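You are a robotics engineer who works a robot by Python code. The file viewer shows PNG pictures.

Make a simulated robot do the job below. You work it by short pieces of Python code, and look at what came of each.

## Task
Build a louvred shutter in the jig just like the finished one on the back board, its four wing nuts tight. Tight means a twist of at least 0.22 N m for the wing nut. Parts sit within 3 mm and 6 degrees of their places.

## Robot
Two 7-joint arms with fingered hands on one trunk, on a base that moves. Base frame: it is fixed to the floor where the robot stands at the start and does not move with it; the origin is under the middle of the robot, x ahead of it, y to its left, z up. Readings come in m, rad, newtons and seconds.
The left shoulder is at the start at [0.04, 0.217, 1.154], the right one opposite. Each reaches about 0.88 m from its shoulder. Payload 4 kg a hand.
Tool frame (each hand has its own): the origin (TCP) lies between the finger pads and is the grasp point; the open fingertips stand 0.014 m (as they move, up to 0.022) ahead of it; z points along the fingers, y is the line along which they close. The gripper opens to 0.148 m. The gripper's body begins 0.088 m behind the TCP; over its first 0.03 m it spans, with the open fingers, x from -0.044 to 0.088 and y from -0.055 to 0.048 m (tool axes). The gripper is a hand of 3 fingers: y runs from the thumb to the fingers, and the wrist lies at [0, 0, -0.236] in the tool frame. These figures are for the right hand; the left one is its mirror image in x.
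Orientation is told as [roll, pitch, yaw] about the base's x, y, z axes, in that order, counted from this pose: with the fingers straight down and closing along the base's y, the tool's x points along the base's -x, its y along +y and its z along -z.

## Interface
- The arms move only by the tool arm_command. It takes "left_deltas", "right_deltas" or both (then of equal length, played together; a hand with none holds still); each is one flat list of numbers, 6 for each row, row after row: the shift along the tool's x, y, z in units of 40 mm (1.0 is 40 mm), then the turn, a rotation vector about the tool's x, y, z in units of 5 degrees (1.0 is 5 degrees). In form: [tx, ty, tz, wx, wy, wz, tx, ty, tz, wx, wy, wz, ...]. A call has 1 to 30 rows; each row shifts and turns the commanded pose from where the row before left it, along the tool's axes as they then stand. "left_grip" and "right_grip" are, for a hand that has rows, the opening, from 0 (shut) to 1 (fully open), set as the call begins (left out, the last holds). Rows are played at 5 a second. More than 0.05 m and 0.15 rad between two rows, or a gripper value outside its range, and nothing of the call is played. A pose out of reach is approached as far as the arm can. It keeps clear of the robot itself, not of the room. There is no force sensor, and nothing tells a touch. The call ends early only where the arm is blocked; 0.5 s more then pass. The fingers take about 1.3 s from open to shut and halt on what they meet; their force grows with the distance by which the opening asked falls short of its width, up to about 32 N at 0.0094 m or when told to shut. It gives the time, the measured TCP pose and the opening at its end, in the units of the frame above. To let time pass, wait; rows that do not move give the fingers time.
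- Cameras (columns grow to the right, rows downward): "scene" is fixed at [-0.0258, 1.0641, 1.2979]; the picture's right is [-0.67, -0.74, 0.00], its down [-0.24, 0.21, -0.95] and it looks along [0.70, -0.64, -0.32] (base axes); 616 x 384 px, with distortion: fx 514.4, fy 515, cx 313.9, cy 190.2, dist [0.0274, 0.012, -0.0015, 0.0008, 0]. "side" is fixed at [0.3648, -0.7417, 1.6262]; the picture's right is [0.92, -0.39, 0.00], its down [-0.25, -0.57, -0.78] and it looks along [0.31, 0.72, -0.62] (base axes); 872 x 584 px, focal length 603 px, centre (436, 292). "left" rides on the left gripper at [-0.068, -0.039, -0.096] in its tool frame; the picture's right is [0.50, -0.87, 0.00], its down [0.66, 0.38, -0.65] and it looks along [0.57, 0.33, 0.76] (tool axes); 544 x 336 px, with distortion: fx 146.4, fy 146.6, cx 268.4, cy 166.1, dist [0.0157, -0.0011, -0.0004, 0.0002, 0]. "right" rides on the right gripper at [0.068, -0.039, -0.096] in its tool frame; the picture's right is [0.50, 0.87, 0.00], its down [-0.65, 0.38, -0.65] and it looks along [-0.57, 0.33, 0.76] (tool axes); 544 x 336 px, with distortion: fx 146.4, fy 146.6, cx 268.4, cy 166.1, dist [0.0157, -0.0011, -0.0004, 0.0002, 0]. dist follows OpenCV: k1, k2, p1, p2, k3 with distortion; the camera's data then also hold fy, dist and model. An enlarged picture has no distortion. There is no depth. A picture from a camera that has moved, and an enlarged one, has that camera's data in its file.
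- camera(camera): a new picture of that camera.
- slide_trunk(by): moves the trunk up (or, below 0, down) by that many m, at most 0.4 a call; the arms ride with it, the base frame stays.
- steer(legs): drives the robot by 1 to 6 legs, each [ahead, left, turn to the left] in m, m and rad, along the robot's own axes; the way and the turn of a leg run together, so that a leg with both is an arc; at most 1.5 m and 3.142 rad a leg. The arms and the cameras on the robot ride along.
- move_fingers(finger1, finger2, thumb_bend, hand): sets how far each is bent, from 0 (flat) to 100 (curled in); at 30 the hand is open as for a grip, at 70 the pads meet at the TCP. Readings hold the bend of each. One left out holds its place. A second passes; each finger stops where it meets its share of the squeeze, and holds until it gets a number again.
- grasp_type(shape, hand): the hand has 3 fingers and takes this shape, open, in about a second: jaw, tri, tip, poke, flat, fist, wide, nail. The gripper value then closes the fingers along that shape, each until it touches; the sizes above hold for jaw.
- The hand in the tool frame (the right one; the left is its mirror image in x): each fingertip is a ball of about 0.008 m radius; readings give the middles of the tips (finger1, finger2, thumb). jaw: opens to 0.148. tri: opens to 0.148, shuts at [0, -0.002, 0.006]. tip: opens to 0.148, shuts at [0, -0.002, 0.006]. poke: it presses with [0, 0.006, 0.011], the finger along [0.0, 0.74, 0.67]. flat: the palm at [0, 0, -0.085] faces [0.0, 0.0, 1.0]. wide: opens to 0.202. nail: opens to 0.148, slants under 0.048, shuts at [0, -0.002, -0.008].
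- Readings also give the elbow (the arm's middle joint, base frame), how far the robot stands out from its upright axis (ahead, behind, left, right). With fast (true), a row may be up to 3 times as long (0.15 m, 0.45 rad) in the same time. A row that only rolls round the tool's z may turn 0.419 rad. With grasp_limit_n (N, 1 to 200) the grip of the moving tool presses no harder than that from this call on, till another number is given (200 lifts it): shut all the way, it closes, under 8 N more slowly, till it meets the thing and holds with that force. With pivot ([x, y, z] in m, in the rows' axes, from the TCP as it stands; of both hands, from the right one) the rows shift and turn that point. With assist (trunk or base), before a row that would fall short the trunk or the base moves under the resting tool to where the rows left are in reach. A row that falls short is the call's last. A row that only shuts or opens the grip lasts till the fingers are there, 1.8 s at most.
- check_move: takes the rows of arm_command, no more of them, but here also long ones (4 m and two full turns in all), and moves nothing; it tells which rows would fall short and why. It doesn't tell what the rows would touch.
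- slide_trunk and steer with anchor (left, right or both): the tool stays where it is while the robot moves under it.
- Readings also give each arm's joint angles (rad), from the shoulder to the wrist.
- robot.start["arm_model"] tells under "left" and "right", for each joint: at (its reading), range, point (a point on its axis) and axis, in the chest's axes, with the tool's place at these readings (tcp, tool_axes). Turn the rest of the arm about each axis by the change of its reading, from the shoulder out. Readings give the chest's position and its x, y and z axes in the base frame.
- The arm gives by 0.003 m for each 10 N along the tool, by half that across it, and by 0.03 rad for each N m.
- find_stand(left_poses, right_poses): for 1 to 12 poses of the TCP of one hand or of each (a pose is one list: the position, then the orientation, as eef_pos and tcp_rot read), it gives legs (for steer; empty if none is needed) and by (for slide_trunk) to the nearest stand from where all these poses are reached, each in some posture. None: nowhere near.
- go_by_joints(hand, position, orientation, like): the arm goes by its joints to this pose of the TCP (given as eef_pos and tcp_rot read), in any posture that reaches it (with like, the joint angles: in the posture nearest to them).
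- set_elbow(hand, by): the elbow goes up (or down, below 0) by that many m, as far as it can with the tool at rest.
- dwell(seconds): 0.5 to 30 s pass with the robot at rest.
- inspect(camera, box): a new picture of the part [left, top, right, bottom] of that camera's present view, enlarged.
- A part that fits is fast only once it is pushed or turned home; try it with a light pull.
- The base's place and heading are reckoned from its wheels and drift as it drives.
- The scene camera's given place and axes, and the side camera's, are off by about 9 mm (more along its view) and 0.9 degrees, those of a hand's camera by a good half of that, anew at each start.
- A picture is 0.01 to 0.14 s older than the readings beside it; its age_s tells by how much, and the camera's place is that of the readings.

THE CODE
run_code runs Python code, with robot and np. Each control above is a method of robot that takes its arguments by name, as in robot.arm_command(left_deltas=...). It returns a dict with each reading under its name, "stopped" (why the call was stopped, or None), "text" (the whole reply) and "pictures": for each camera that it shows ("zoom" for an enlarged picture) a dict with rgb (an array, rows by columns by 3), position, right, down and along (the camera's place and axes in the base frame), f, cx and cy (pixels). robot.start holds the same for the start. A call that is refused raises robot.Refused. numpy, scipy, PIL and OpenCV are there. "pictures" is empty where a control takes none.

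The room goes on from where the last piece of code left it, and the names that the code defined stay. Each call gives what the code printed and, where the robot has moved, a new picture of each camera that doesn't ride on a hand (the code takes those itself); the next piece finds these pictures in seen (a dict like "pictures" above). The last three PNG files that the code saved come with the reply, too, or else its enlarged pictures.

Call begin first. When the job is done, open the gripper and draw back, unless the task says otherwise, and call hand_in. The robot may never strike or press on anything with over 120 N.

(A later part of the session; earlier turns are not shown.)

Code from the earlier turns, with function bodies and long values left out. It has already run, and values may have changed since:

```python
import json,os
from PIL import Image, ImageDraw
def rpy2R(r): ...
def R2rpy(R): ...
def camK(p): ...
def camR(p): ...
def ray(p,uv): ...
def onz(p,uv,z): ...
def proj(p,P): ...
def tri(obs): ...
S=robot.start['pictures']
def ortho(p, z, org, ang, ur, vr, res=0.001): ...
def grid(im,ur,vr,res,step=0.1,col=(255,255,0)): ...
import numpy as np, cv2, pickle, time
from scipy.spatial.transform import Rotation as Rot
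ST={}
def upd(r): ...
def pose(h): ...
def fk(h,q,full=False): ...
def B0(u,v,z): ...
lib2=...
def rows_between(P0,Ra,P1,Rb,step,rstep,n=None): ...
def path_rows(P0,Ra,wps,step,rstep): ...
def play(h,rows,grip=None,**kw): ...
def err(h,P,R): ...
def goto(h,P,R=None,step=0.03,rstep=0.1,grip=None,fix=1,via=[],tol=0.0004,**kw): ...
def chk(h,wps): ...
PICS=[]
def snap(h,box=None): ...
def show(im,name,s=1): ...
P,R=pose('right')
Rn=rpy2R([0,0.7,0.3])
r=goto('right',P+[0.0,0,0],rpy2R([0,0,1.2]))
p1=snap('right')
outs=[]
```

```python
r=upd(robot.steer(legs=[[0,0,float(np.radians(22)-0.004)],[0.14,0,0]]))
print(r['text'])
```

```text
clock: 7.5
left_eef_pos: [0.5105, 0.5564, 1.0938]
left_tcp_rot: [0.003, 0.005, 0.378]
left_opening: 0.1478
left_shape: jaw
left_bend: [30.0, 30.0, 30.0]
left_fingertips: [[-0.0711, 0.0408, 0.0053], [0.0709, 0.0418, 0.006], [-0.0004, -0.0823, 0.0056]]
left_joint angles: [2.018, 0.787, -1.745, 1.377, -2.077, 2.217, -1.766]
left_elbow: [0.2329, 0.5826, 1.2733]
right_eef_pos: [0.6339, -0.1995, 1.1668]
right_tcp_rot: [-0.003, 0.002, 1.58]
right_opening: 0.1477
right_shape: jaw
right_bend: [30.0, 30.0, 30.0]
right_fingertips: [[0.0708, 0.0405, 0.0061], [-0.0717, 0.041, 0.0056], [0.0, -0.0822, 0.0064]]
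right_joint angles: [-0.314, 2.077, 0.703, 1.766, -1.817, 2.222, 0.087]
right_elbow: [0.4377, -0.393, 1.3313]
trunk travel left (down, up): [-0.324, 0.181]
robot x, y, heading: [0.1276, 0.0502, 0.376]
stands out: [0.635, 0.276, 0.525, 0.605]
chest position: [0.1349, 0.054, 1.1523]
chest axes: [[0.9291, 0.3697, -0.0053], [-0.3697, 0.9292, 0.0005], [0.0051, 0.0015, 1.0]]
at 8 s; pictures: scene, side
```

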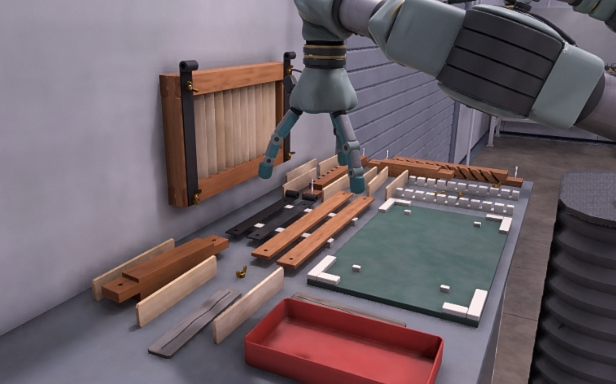

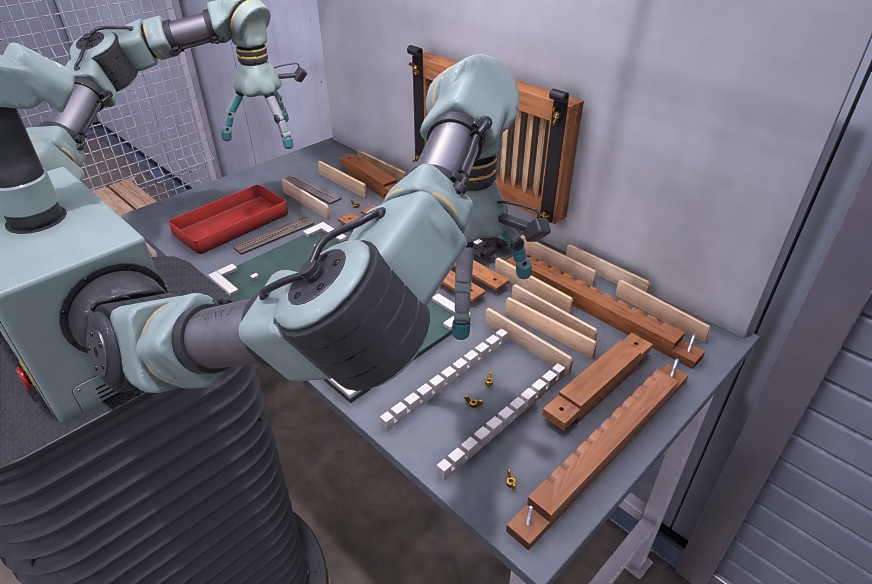

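```python
t=time.time()
p=snap('right');print(time.time()-t)
q=snap('right',[180,0,362,112]);print(time.time()-t)
print({a:b for a,b in p.items() if a!='rgb'},p['rgb'].shape)
print({a:b for a,b in q.items() if a!='rgb'},q['rgb'].shape)
q2=snap('right',[180,50,290,160]);print({a:b for a,b in q2.items() if a!='rgb'},q2['rgb'].shape)
show(p,'a',2);show(q,'b',2);show(q2,'c',2)
print(os.cpu_count())
```

```text
0.8265042304992676
1.459522008895874
{'position': array([ 0.6744, -0.2659,  1.2624]), 'right': array([-0.8613, -0.508 ,  0.0011]), 'down': array([-0.3851,  0.6544,  0.6508]), 'along': array([-0.3313,  0.56  , -0.7593]), 'f': 146.4, 'cx': 268.4, 'cy': 166.1, 'fy': 146.6, 'dist': array([ 0.0157, -0.0011, -0.0004,  0.0002,  0.    ]), 'model': 'radial', 'age_s': 0.039, 'cam': 'right', 'box': None, 'tP': array([ 0.6339, -0.1995,  1.1668]), 'tR': array([[ 0.0092, -1.    ,  0.003 ],
       [-1.    , -0.0092, -0.002 ],
       [ 0.002 , -0.003 , -1.    ]]), 'id': 1} (336, 544, 3)
{'position': array([ 0.6744, -0.2659,  1.2624]), 'right': array([-0.8613, -0.508 ,  0.0011]), 'down': array([-0.3851,  0.6544,  0.6508]), 'along': array([-0.3313,  0.56  , -0.7593]), 'f': 441.3, 'cx': 264.3, 'cy': 492.2, 'age_s': 0.039, 'cam': 'right', 'box': [180, 0, 362, 112], 'tP': array([ 0.6339, -0.1995,  1.1668]), 'tR': array([[ 0.0092, -1.    ,  0.003 ],
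       [-1.    , -0.0092, -0.002 ],
       [ 0.002 , -0.003 , -1.    ]]), 'id': 2} (333, 544, 3)
{'position': array([ 0.6744, -0.2659,  1.2624]), 'right': array([-0.8613, -0.508 ,  0.0011]), 'down': array([-0.3851,  0.6544,  0.6508]), 'along': array([-0.3313,  0.56  , -0.7593]), 'f': 448.2, 'cx': 373.5, 'cy': 351.3, 'age_s': 0.039, 'cam': 'right', 'box': [180, 50, 290, 160], 'tP': array([ 0.6339, -0.1995,  1.1668]), 'tR': array([[ 0.0092, -1.    ,  0.003 ],
       [-1.    , -0.0092, -0.002 ],
       [ 0.002 , -0.003 , -1.    ]]), 'id': 3} (333, 544, 3)
2
at 8 s; pictures: a.png, b.png, c.png
```

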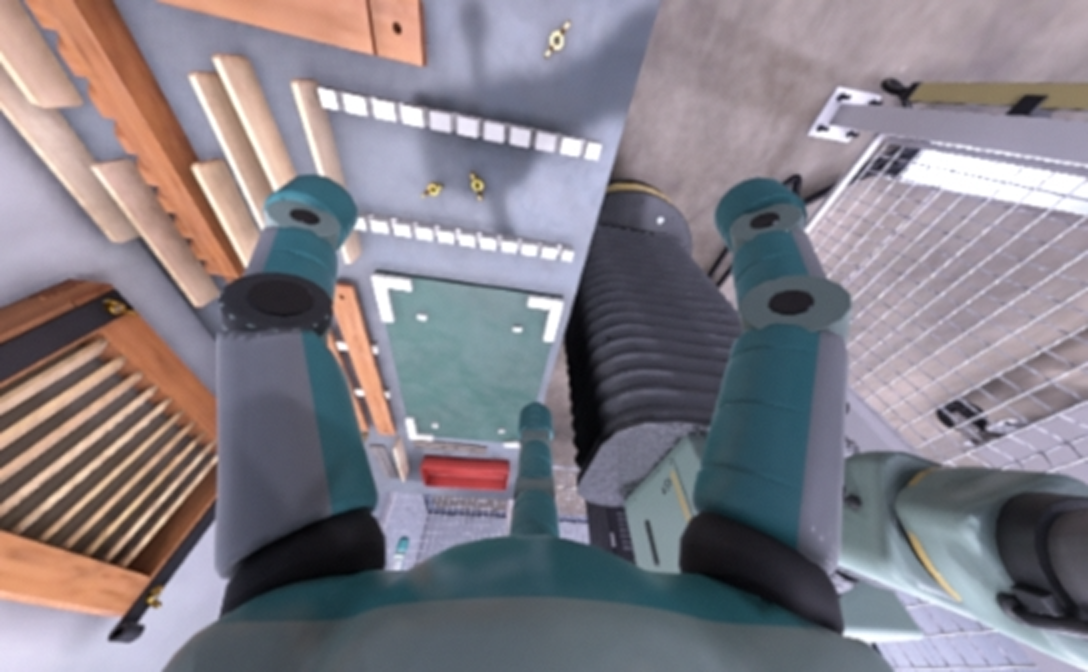

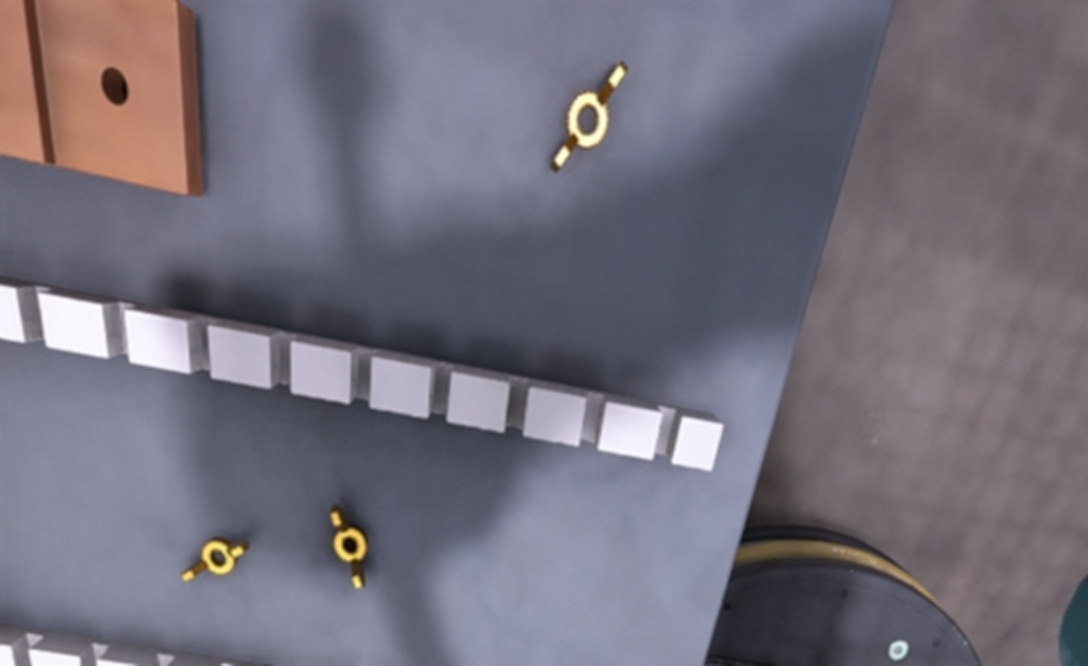

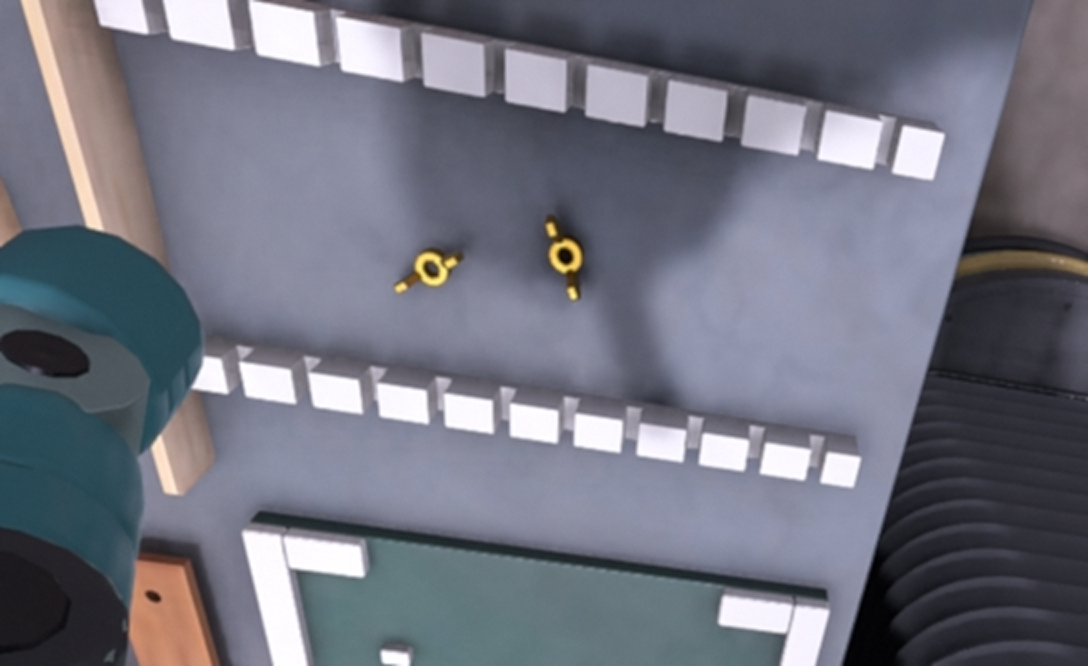

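```python
lib3=r'''
def Rz(a): return Rot.from_rotvec([0,0,a]).as_matrix()
def Rv(v): return Rot.from_rotvec(np.array(v,float)).as_matrix()
rad=np.radians
# W frame: x=u (right), y=v (to the wall). P_W = Rz(th) P_odom + t
STAND=[np.array([0.,0.,0.,rad(90-22)])]   # tx,ty,tz,th
def TW(s=-1): a=STAND[s]; return Rz(a[3]),a[:3]
def pose(h):
    R,t=TW(); return R@np.array(ST[h+'_eef_pos'],float)+t, R@rpy2R(ST[h+'_tcp_rot'])
def toO(P,Rw):
    R,t=TW(); return list(map(float,R.T@(np.array(P)-t))), list(map(float,R2rpy(R.T@Rw)))
def D(psi,tx=0,ty=0):
    "fingers down, tool y at angle psi (deg) from +u; then tilted about W x by tx, W y by ty (deg)"
    y=np.array([np.cos(rad(psi)),np.sin(rad(psi)),0]);z=np.array([0,0,-1.]);x=np.cross(y,z)
    return Rv([0,rad(ty),0])@Rv([rad(tx),0,0])@np.array([x,y,z]).T
CAL={c:np.zeros(6) for c in('left','right','scene','side')}
def cam(p,cal=None,stand=None,dp=None):
    "camera pose in W"
    c=CAL[p['cam']] if cal is None else cal
    a=STAND[p['stand']] if stand is None else stand
    R=Rz(a[3])@p['R0']; t=Rz(a[3])@p['t0']+a[:3]
    if p['cam'] in('scene','side'): R=Rz(rad(68))@p['R0']; t=Rz(rad(68))@p['t0']
    if dp is None: dp=p.get('dp')
    if dp is not None: t=t+dp[:3]; R=Rv(dp[3:])@R
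    return t+R@c[:3], R@Rv(c[3:])
def mk(q,h,box=None):
    p=dict(q);p['cam']=h;p['box']=box
    U,_,Vt=np.linalg.svd(np.array([q['right'],q['down'],q['along']],float).T);p['R0']=U@Vt;p['t0']=np.array(q['position'],float)
    p['stand']=len(STAND)-1
    p['K']=np.array([q['f'],q.get('fy',q['f']),q['cx']-0.5,q['cy']-0.5]);p['d']=np.array(q.get('dist',np.zeros(5)),float)
    if h in('left','right'):
        p['eef']=np.array(ST[h+'_eef_pos']);p['rot']=np.array(ST[h+'_tcp_rot']);p['tips']=np.array(ST[h+'_fingertips'])
    p['clock']=ST['clock']
    return p
def snap(h,box=None):
    r=robot.inspect(camera=h,box=[int(round(b)) for b in box]) if box is not None else robot.camera(camera=h)
    p=mk(list(r['pictures'].values())[0],h,box);p['id']=len(PICS);PICS.append(p);return p
def projc(p,X):
    z=np.where(X[:,2]>1e-3,X[:,2],np.nan);x=X[:,0]/z;y=X[:,1]/z;d=p['d'];K=p['K']
    if d.any():
        r2=x*x+y*y;r2=np.where(r2<6,r2,np.nan);k=1+d[0]*r2+d[1]*r2**2+d[4]*r2**3
        x,y=x*k+2*d[2]*x*y+d[3]*(r2+2*x*x),y*k+d[2]*(r2+2*y*y)+2*d[3]*x*y
    return np.stack([K[0]*x+K[2],K[1]*y+K[3]],1)
def proj(p,P,c=None):
    t,R=cam(p) if c is None else c
    return projc(p,(np.atleast_2d(np.array(P,float))-t)@R)
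def ray(p,uv):
    K=p['K'];x=cv2.undistortPoints(np.array([[uv]],float),np.array([[K[0],0,K[2]],[0,K[1],K[3]],[0,0,1.]]),p['d'])[0,0]
    t,R=cam(p);v=R@np.array([x[0],x[1],1.]);return t,v/np.linalg.norm(v)
def ortho(ps,z,ur,vr,res=0.001):
    if isinstance(ps,dict):ps=[ps]
    U,V=np.meshgrid(np.arange(ur[0],ur[1]-1e-9,res),np.arange(vr[1],vr[0]+1e-9,-res))
    return sample(ps,np.stack([U,V,U*0+z],-1))
def sample(ps,P):
    out=np.zeros(P.shape,np.uint8)
    for p in ps:
        m=np.nan_to_num(proj(p,P.reshape(-1,3)),nan=-10).reshape(P.shape[:2]+(2,)).astype(np.float32)
        H,W=p['rgb'].shape[:2];ok=(m[...,0]>=0)&(m[...,0]<=W-1)&(m[...,1]>=0)&(m[...,1]<=H-1)
        im=cv2.remap(p['rgb'],np.clip(m[...,0],-5,5000),np.clip(m[...,1],-5,5000),cv2.INTER_CUBIC,borderMode=cv2.BORDER_REPLICATE);out[ok]=im[ok]
    return out
SZ={'left':(544,336),'right':(544,336),'scene':(616,384),'side':(872,584)}
def look(h,pts,zoom=4,base=None):
    "enlarged pictures around 3D points"
    if base is None: base=snap(h)
    out=[];W,H=SZ[h];w,hh=W/zoom,H/zoom
    for uv in proj(base,pts):
        if not(0<uv[0]<W and 0<uv[1]<H): continue
        x=np.clip(uv[0]-w/2,0,W-w);y=np.clip(uv[1]-hh/2,0,H-hh)
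        out.append(snap(h,[x,y,x+w,y+hh]))
    return out
def tiles(h,zoom=3,box=None):
    W,H=SZ[h];w,hh=W/zoom,H/zoom
    if box is None: box=[0,0,W,H]
    nx=int(np.ceil((box[2]-box[0]-w)/(w*.93)))+1;ny=int(np.ceil((box[3]-box[1]-hh)/(hh*.93)))+1
    return [snap(h,[x,y,x+w,y+hh]) for y in np.linspace(box[1],box[3]-hh,ny) for x in np.linspace(box[0],box[2]-w,nx)]
def sheet(ims,name,cols=2,s=1):
    ims=[i['rgb'] if isinstance(i,dict) else i for i in ims]
    H=max(i.shape[0] for i in ims);W=max(i.shape[1] for i in ims);rows=(len(ims)+cols-1)//cols
    o=np.zeros((rows*H,cols*W,3),np.uint8)
    for k,i in enumerate(ims): o[k//cols*H:k//cols*H+i.shape[0],k%cols*W:k%cols*W+i.shape[1]]=i
    show(o,name,s)
def brief(h):
    P,R=pose(h);print(h,P,'y',R[:,1],'z',R[:,2],'open',ST[h+'_opening'],'q',ST[h+'_joint angles'])
'''
exec(lib3)
PICS=[]
SC0=mk(S['scene'],'scene');SD0=mk(S['side'],'side')
brief('left');brief('right')
P,R=pose('right')
print(chk('right',[([0.25,0.58,1.05],D(240))]))
goto('right',[0.25,0.58,1.05],D(240))
brief('right')
T=tiles('right',3,[90,0,454,280])
ur=(-0.3,0.7);vr=(0.4,1.1)
show(grid(ortho(T,0.845,ur,vr,0.0008),ur,vr,0.0008),'a')
```

```text
left [-0.3246  0.6818  1.0938] y [-1.     0.006  0.003] z [-0.003 -0.005 -1.   ] open 0.1478 q [2.018, 0.787, -1.745, 1.377, -2.077, 2.217, -1.766]
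right [0.4224 0.513  1.1668] y [-0.3661 -0.9306 -0.003 ] z [ 0.003   0.0021 -1.    ] open 0.1477 q [-0.314, 2.077, 0.703, 1.766, -1.817, 2.222, 0.087]
every row is in reach
right fingertips at the last pose, as now bent (base frame): [[0.58, -0.079, 1.043], [0.6, 0.062, 1.043], [0.712, -0.026, 1.044]]
right [0.2517 0.5793 1.0492] y [-0.5027 -0.8644  0.005 ] z [-0.0034 -0.0038 -1.    ] open 0.1477 q [-0.86, 2.339, 1.025, 1.943, -1.639, 1.689, 0.977]
at 10 s; pictures: scene, side, a.png
```

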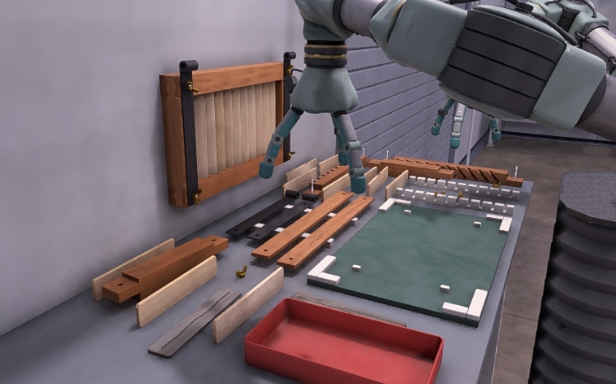

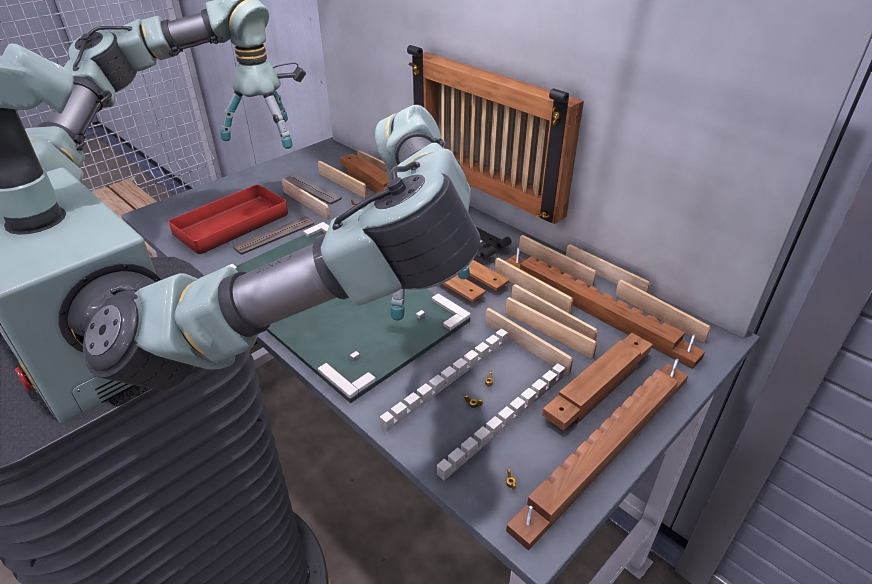

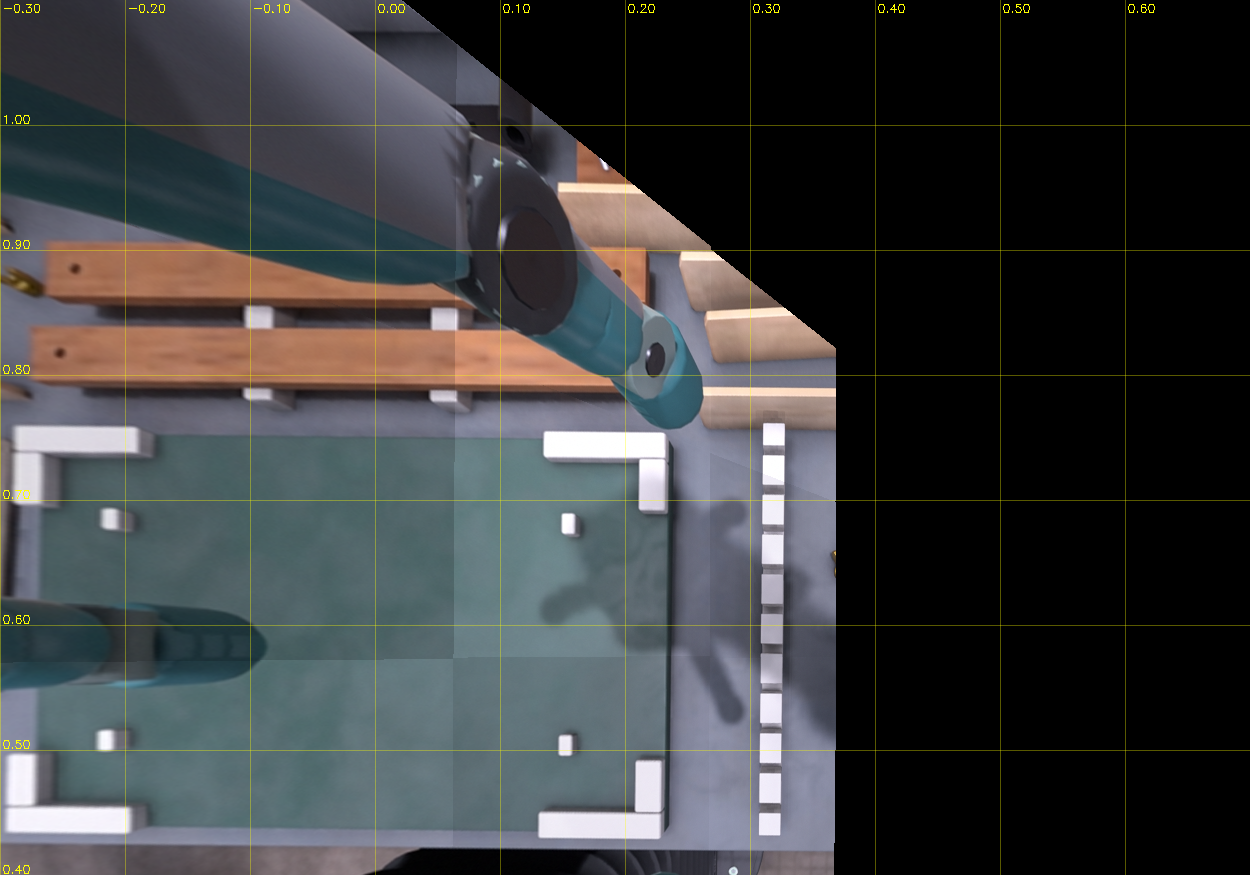

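```python
def rp(h,P0,Ra): 
    P,R=pose(h); return np.round((P-P0)*1000,1), np.round(Rot.from_matrix(R@Ra.T).as_rotvec()*1000,1)
P0,Ra=pose('right')
for i in range(3):
    play('right',[[0]*6]); print('zero',*rp('right',P0,Ra),ST['clock'])
for d in [(-1,0,0),(-1,0,0),(-1,0,0),(1,0,0),(1,0,0),(1,0,0),(0,1,0),(0,1,0),(0,-1,0),(0,-1,0),(0,0,1),(0,0,1),(0,0,-1),(0,0,-1)]:
    play('right',[list(Ra.T@np.array(d)*0.001/0.04)+[0,0,0]]); print(d,*rp('right',P0,Ra),ST['clock'])
upd(robot.dwell(seconds=2));print(*rp('right',P0,Ra))
```

```text
zero [ 0.2 -0.3  0.1] [ 0.7 -2.7 -0. ] 10.5
zero [ 0.1 -0.2  0.1] [ 0.7 -2.7 -0. ] 10.8
zero [ 0.1 -0.3  0.1] [ 0.7 -2.7 -0. ] 11.1
(-1, 0, 0) [ 0.1 -0.2  0.1] [ 3.8 -3.4  1. ] 11.4
(-1, 0, 0) [-0.8 -0.3 -0.5] [ 2.1 -2.4 -0. ] 12.0
(-1, 0, 0) [-1.  -0.4 -0.5] [ 0.7 -2.7  1. ] 12.3
(1, 0, 0) [-1.1  0.2 -0.3] [-1.  -1.7  1. ] 13.3
(1, 0, 0) [-0.7  0.2 -0.4] [ 1.2 -1.9 -0. ] 13.5
(1, 0, 0) [ 0.6 -0.3 -1.2] [ 3.  -2.9 -0. ] 13.9
(0, 1, 0) [ 1.3  1.  -0.4] [ 0.7 -2.7  1. ] 14.8
(0, 1, 0) [0.6 2.9 0.2] [ 0.7 -2.7  1. ] 15.5
(0, -1, 0) [0.5 2.9 0.1] [ 0.7 -2.7  1. ] 15.7
(0, -1, 0) [-0.1  0.7 -0.5] [ 0.7 -2.7 -1. ] 16.4
(0, 0, 1) [0.9 0.1 1. ] [ 3.1 -0.6  4. ] 17.0
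(0, 0, 1) [0.7 0.7 1.9] [ 2.1 -2.4  4. ] 17.4
(0, 0, -1) [1.  0.  1.5] [ 2.1 -2.4 -1. ] 18.1
(0, 0, -1) [ 0.4  0.7 -0.9] [ 2.1 -2.4  1. ] 18.6
[ 0.5  0.8 -1. ] [ 2.1 -2.4  1. ]
at 21 s; pictures: scene, side
```

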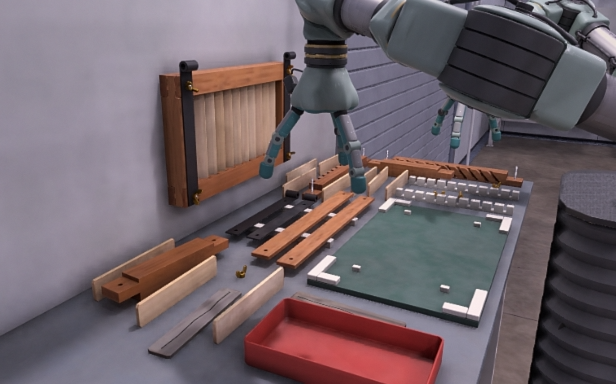

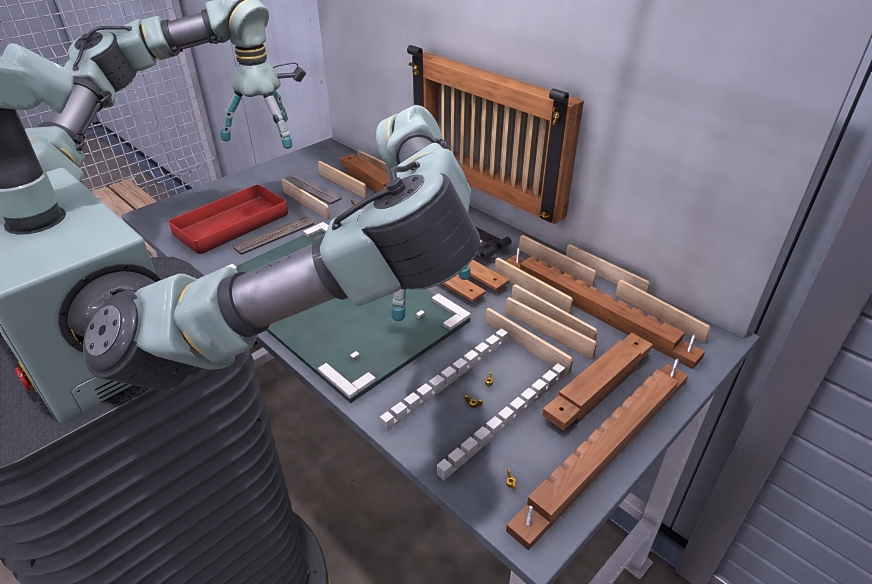

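```python
lib4=r'''
CMD={}
def sync(h=None):
    for k in ([h] if h else ['left','right']): CMD[k]=pose(k)
def integ(P,R,rows):
    for w in rows:
        P=P+R@np.array(w[:3])*0.04; R=R@Rv(np.array(w[3:])*rad(5))
    return P,R
def play(h,rows,grip=None,settle=3,**kw):
    r=None; rows=list(rows)+[[0]*6]*settle
    for i in range(0,len(rows),30):
        a={h+'_deltas':[float(x) for row in rows[i:i+30] for x in row]}
        if grip is not None and i==0: a[h+'_grip']=float(grip)
        r=upd(robot.arm_command(**a,**kw))
        CMD[h]=integ(*CMD[h],rows[i:i+30])
        if r['stopped']:
            print('STOPPED',r['stopped']); sync(h); break
        if 'short' in r['text']: 
            print([l for l in r['text'].split('\n') if 'short' in l]); sync(h); r['stopped']='short'; break
    return r
def dev(h):
    P,R=pose(h); return np.round((P-CMD[h][0])*1000,1), np.round(Rot.from_matrix(R@CMD[h][1].T).as_rotvec()*1000,1)
def goto(h,P,R=None,step=0.03,rstep=0.1,grip=None,via=[],settle=3,**kw):
    P0,Ra=CMD[h]
    if R is None: R=Ra
    return play(h,path_rows(P0,Ra,list(via)+[(np.array(P,float),R)],step,rstep),grip,settle,**kw)
def rel(h,d,w=None,step=0.01,rstep=0.05,about=None,**kw):
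    P,R=CMD[h]
    if w is not None:
        Q=Rv(w); R=Q@R
        if about is not None: P=np.array(about)+Q@(P-np.array(about))
    return goto(h,P+np.array(d,float),R,step,rstep,**kw)
def reach(h,wps): 
    t=chk(h,wps); return t.startswith('every'),t.split('\n')[0]
'''
exec(lib4)
sync()
CALSET=[]
def calshot(h,pts,zoom=3):
    b=snap(h); ps=look(h,pts,zoom,b); CALSET.append([b]+ps); return ps
pts=[(0.19,0.72,0.86),(0.19,0.48,0.86),(0.32,0.52,0.85),(0.32,0.70,0.85)]
poses=[([0.25,0.58,1.05],D(240)),([0.25,0.60,1.00],D(200)),([0.25,0.62,1.02],D(150)),([0.22,0.62,1.02],D(100)),([0.24,0.60,1.06],D(150,15,0)),([0.26,0.58,1.04],D(200,20,15)),([0.22,0.60,1.04],D(260,0,-20)),([0.25,0.6,1.02],D(310)),([0.25,0.6,1.05],D(350)),([0.33,0.6,1.03],D(290,15,20)),([0.3,0.62,1.12],D(240,0,0))]
for P,R in poses:
    ok,t=reach('right',[(P,R)])
    if not ok: print('skip',t); continue
    goto('right',P,R)
    print(*dev('right'),ST['right_joint angles'],ST['chest position'])
    calshot('right',pts)
print(len(CALSET))
```

```text
[-0.8 -1.4  1.2] [-1.7  1.  -2.2] [-0.85, 2.344, 1.019, 1.943, -1.632, 1.688, 0.977] [0.1355, 0.0532, 1.1514]
[ 0.7 -0.5  3.2] [-0.4  4.1  2. ] [-0.988, 2.349, 1.028, 1.916, -1.702, 1.6, 1.714] [0.1353, 0.0524, 1.154]
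[ 1.2 -1.1  0. ] [ 3.1 -0.6  2.6] [-0.993, 2.381, 1.065, 1.819, -1.703, 1.669, 2.503] [0.1354, 0.0525, 1.1545]
skip right hand would fall short: row 2, 3 (row 2: joint 1, 7 at its end (1 is at the shoulder); short by 0.003 m and 0.07 rad; another posture of the arm reaches the last pose; with assist the robot looks for a place from which the rows are in reach)
[ 1.  -0.8  0.3] [6.8 3.7 1.3] [-0.874, 2.281, 1.131, 2.105, -1.859, 1.593, 2.777] [0.1352, 0.0523, 1.1543]
[ 1.6 -1.2  0.8] [4.8 3.7 3.1] [-0.834, 2.011, 1.035, 2.232, -1.798, 1.3, 1.955] [0.1346, 0.053, 1.1533]
[ 1.5 -1.8  1. ] [ 3.6 14.1 -7. ] [-1.147, 2.553, 1.347, 1.88, -2.164, 2.26, 0.592] [0.1344, 0.0557, 1.1516]
[1.3 0.4 0.8] [2.2 0.5 4.1] [-0.986, 2.342, 1.087, 1.899, -1.723, 1.688, -0.25] [0.1344, 0.0554, 1.1511]
[ 0.4 -0.1  2.4] [3.5 2.4 3.2] [-0.899, 2.365, 1.052, 1.864, -1.658, 1.714, -0.997] [0.1344, 0.0552, 1.1513]
[-0.5 -0.9  1.7] [3.2 0.6 1.4] [-0.848, 1.906, 0.984, 1.965, -1.604, 1.368, -0.058] [0.1341, 0.0529, 1.1526]
[-0.5 -0.3  1.5] [ 3.1 -0.6  1.8] [-0.726, 2.382, 0.918, 1.639, -1.59, 1.857, 0.599] [0.1351, 0.0542, 1.1523]
10
at 46 s; pictures: scene, side, 125_zoom.png, 126_zoom.png, 127_zoom.png
```

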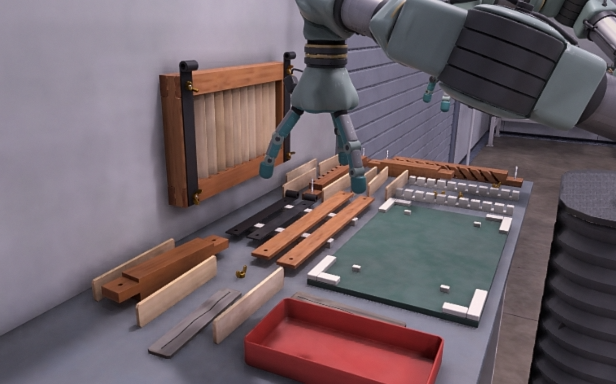

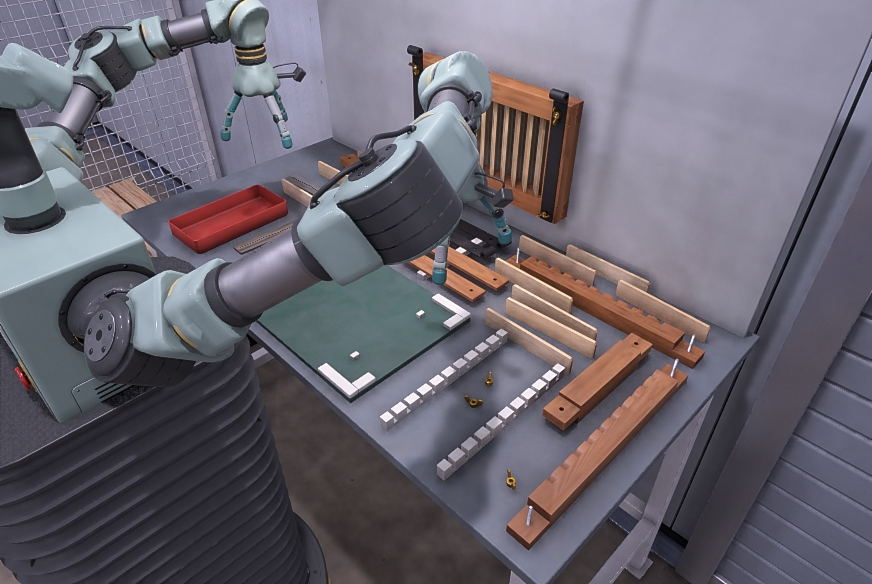

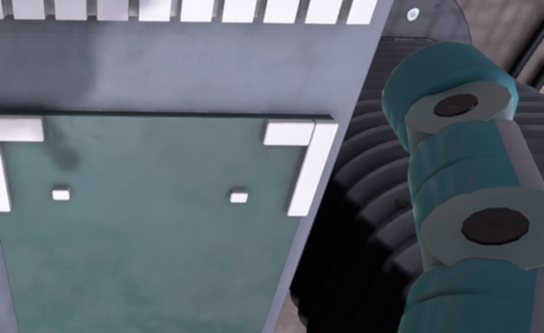

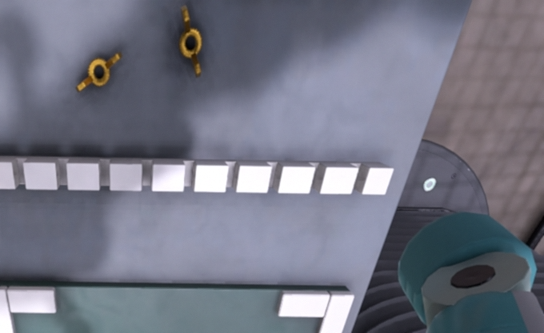

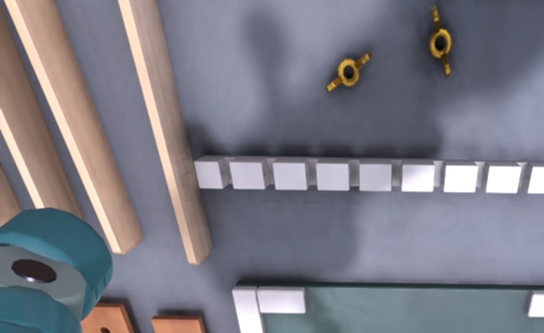

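```python
goto('right',[0.45,0.55,1.10],D(240))
pts=[(-0.21,0.72,0.86),(-0.21,0.48,0.86),(0.17,0.72,0.86),(0.17,0.48,0.86)]
poses=[([-0.27,0.62,1.05],D(190)),([-0.25,0.60,1.02],D(240)),([-0.25,0.58,1.05],D(300)),([-0.25,0.60,1.00],D(340)),([-0.22,0.62,1.02],D(390)),([-0.24,0.60,1.06],D(380,15,0)),([-0.26,0.58,1.04],D(340,20,-15)),([-0.12,0.60,1.04],D(280,0,0)),([-0.05,0.6,1.05],D(230,10,0)),([-0.02,0.6,1.05],D(300,10,-10)),([-0.33,0.6,1.03],D(250,15,-20)),([-0.3,0.62,1.12],D(300,0,0))]
for P,R in poses:
    ok,t=reach('left',[(P,R)])
    if not ok: print('skip',t); continue
    goto('left',P,R,settle=4)
    print(*dev('left'),ST['left_joint angles'],ST['chest position'])
    calshot('left',pts)
print(len(CALSET))
sheet(CALSET[-1][1:]+CALSET[-3][1:],'a',3)
```

```text
[ 0.2 -1.7  1.5] [-5.3  1.1  2.5] [1.89, 0.866, -1.597, 1.778, -2.075, 2.162, -1.211] [0.1334, 0.0528, 1.1523]
[ 0.6 -2.2  0.9] [-4.   1.1 -2.2] [1.731, 0.867, -1.447, 1.908, -2.171, 2.21, -0.237] [0.1339, 0.0532, 1.1547]
[-0.3 -2.9 -0.3] [ 2.2  0.1 -4.4] [1.677, 0.871, -1.257, 1.958, -2.299, 2.447, 0.717] [0.1338, 0.0532, 1.1542]
[ 0.7 -2.5  0.9] [ 1.5  6.9 -3.3] [1.517, 0.852, -1.225, 1.937, -2.4, 2.386, 1.414] [0.1332, 0.0527, 1.159]
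[ 0.4 -1.   0.8] [-2.4  2.1 -1. ] [1.588, 0.752, -1.265, 1.838, -2.377, 2.391, 2.297] [0.1345, 0.0533, 1.1592]
[-0.4 -2.1 -0.4] [-4.5 -1.3  0.4] [1.637, 0.89, -1.183, 2.114, -2.41, 2.321, 2.274] [0.1342, 0.0534, 1.1592]
[ 1.6 -2.   0.3] [-4.4 -3.1 -4.2] [1.415, 1.152, -1.023, 2.248, -2.154, 1.864, 1.761] [0.134, 0.0526, 1.1652]
[ 2.4 -1.5  0.6] [-6.3  0.9 -0.3] [1.782, 0.548, -1.463, 1.847, -2.075, 2.143, 0.763] [0.1352, 0.0516, 1.1565]
[ 1.1 -1.1  0.3] [-3.5  7.  -3.3] [1.878, 0.393, -1.538, 1.909, -2.073, 1.972, 0.176] [0.1353, 0.0513, 1.1565]
[ 1.2 -0.6  0.4] [ 1.2 -0.3 -2.9] [1.649, 0.391, -1.258, 1.939, -2.264, 2.079, 1.386] [0.1348, 0.0523, 1.1589]
[-1.6 -3.3  0.9] [-0.3 -1.5  2.4] [1.527, 1.293, -1.218, 1.981, -1.901, 1.719, -0.113] [0.1341, 0.0535, 1.1598]
[ 0.5 -2.  -0.8] [-1.   1.7 -0.4] [1.948, 0.874, -1.485, 1.66, -2.246, 2.468, 0.415] [0.1341, 0.0529, 1.1595]
22
at 81 s; pictures: scene, side, a.png
```

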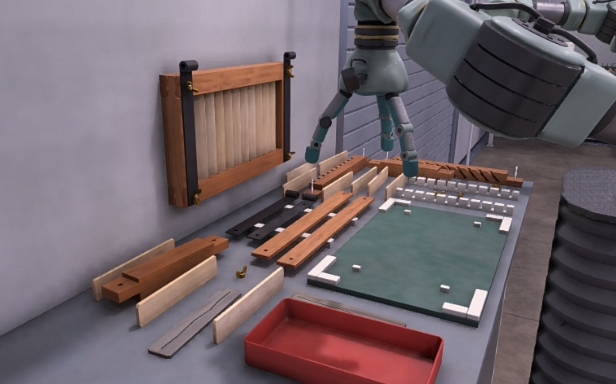

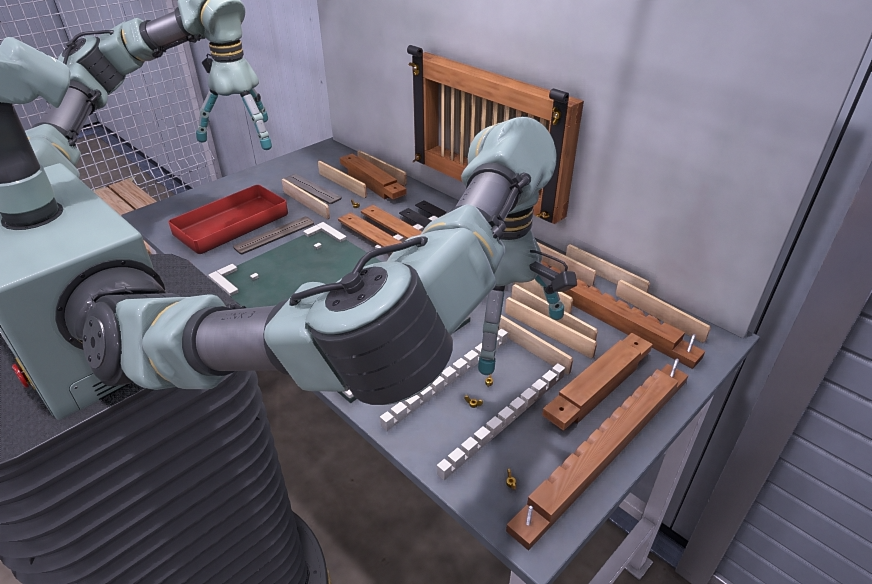

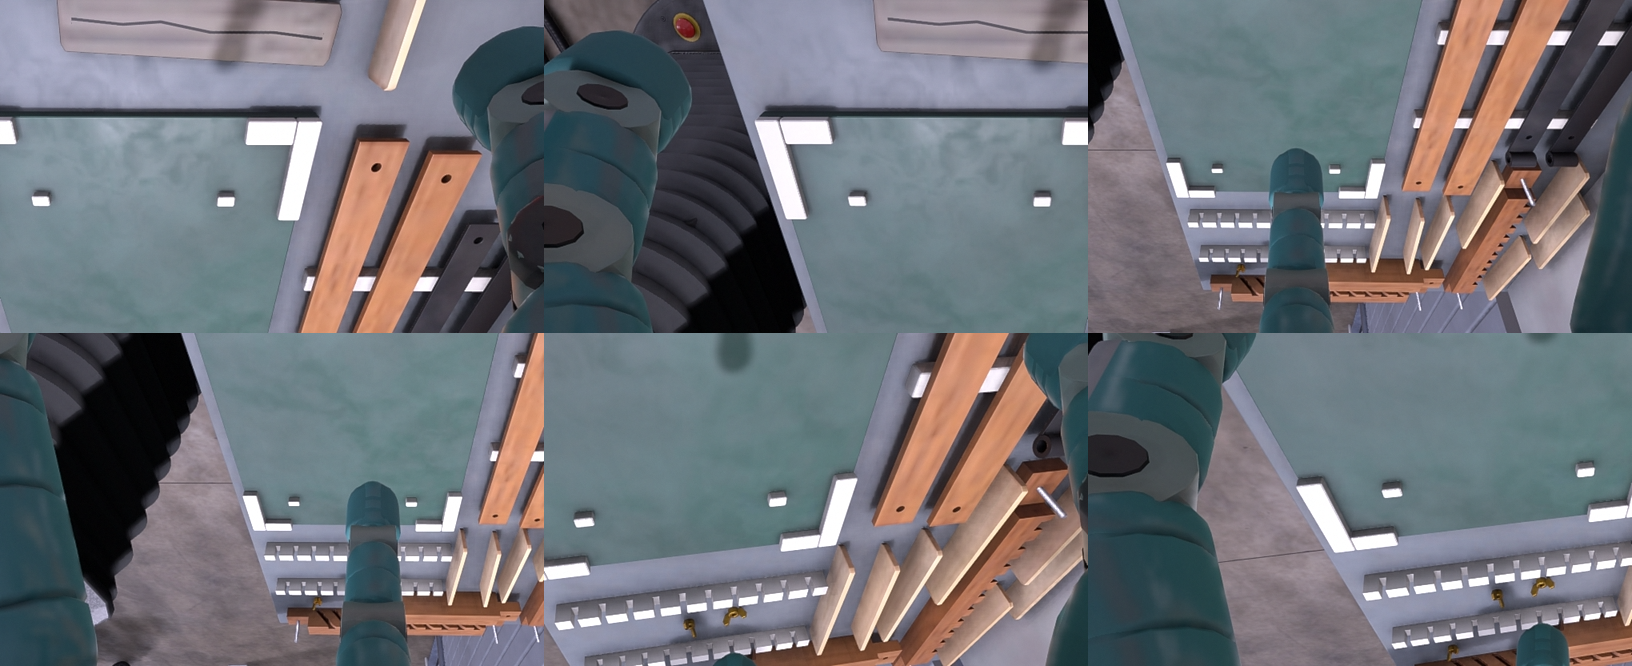

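```python
ur=(0.1,0.35);vr=(0.42,0.78)
ims=[]
for z in (0.86,):
    for i in (0,1,2,3,4,5,6,8):
        ims.append(grid(ortho(CALSET[i],z,ur,vr,0.0007),ur,vr,0.0007,0.05))
sheet(ims,'a',4)
```

```text
at 81 s; pictures: a.png
```

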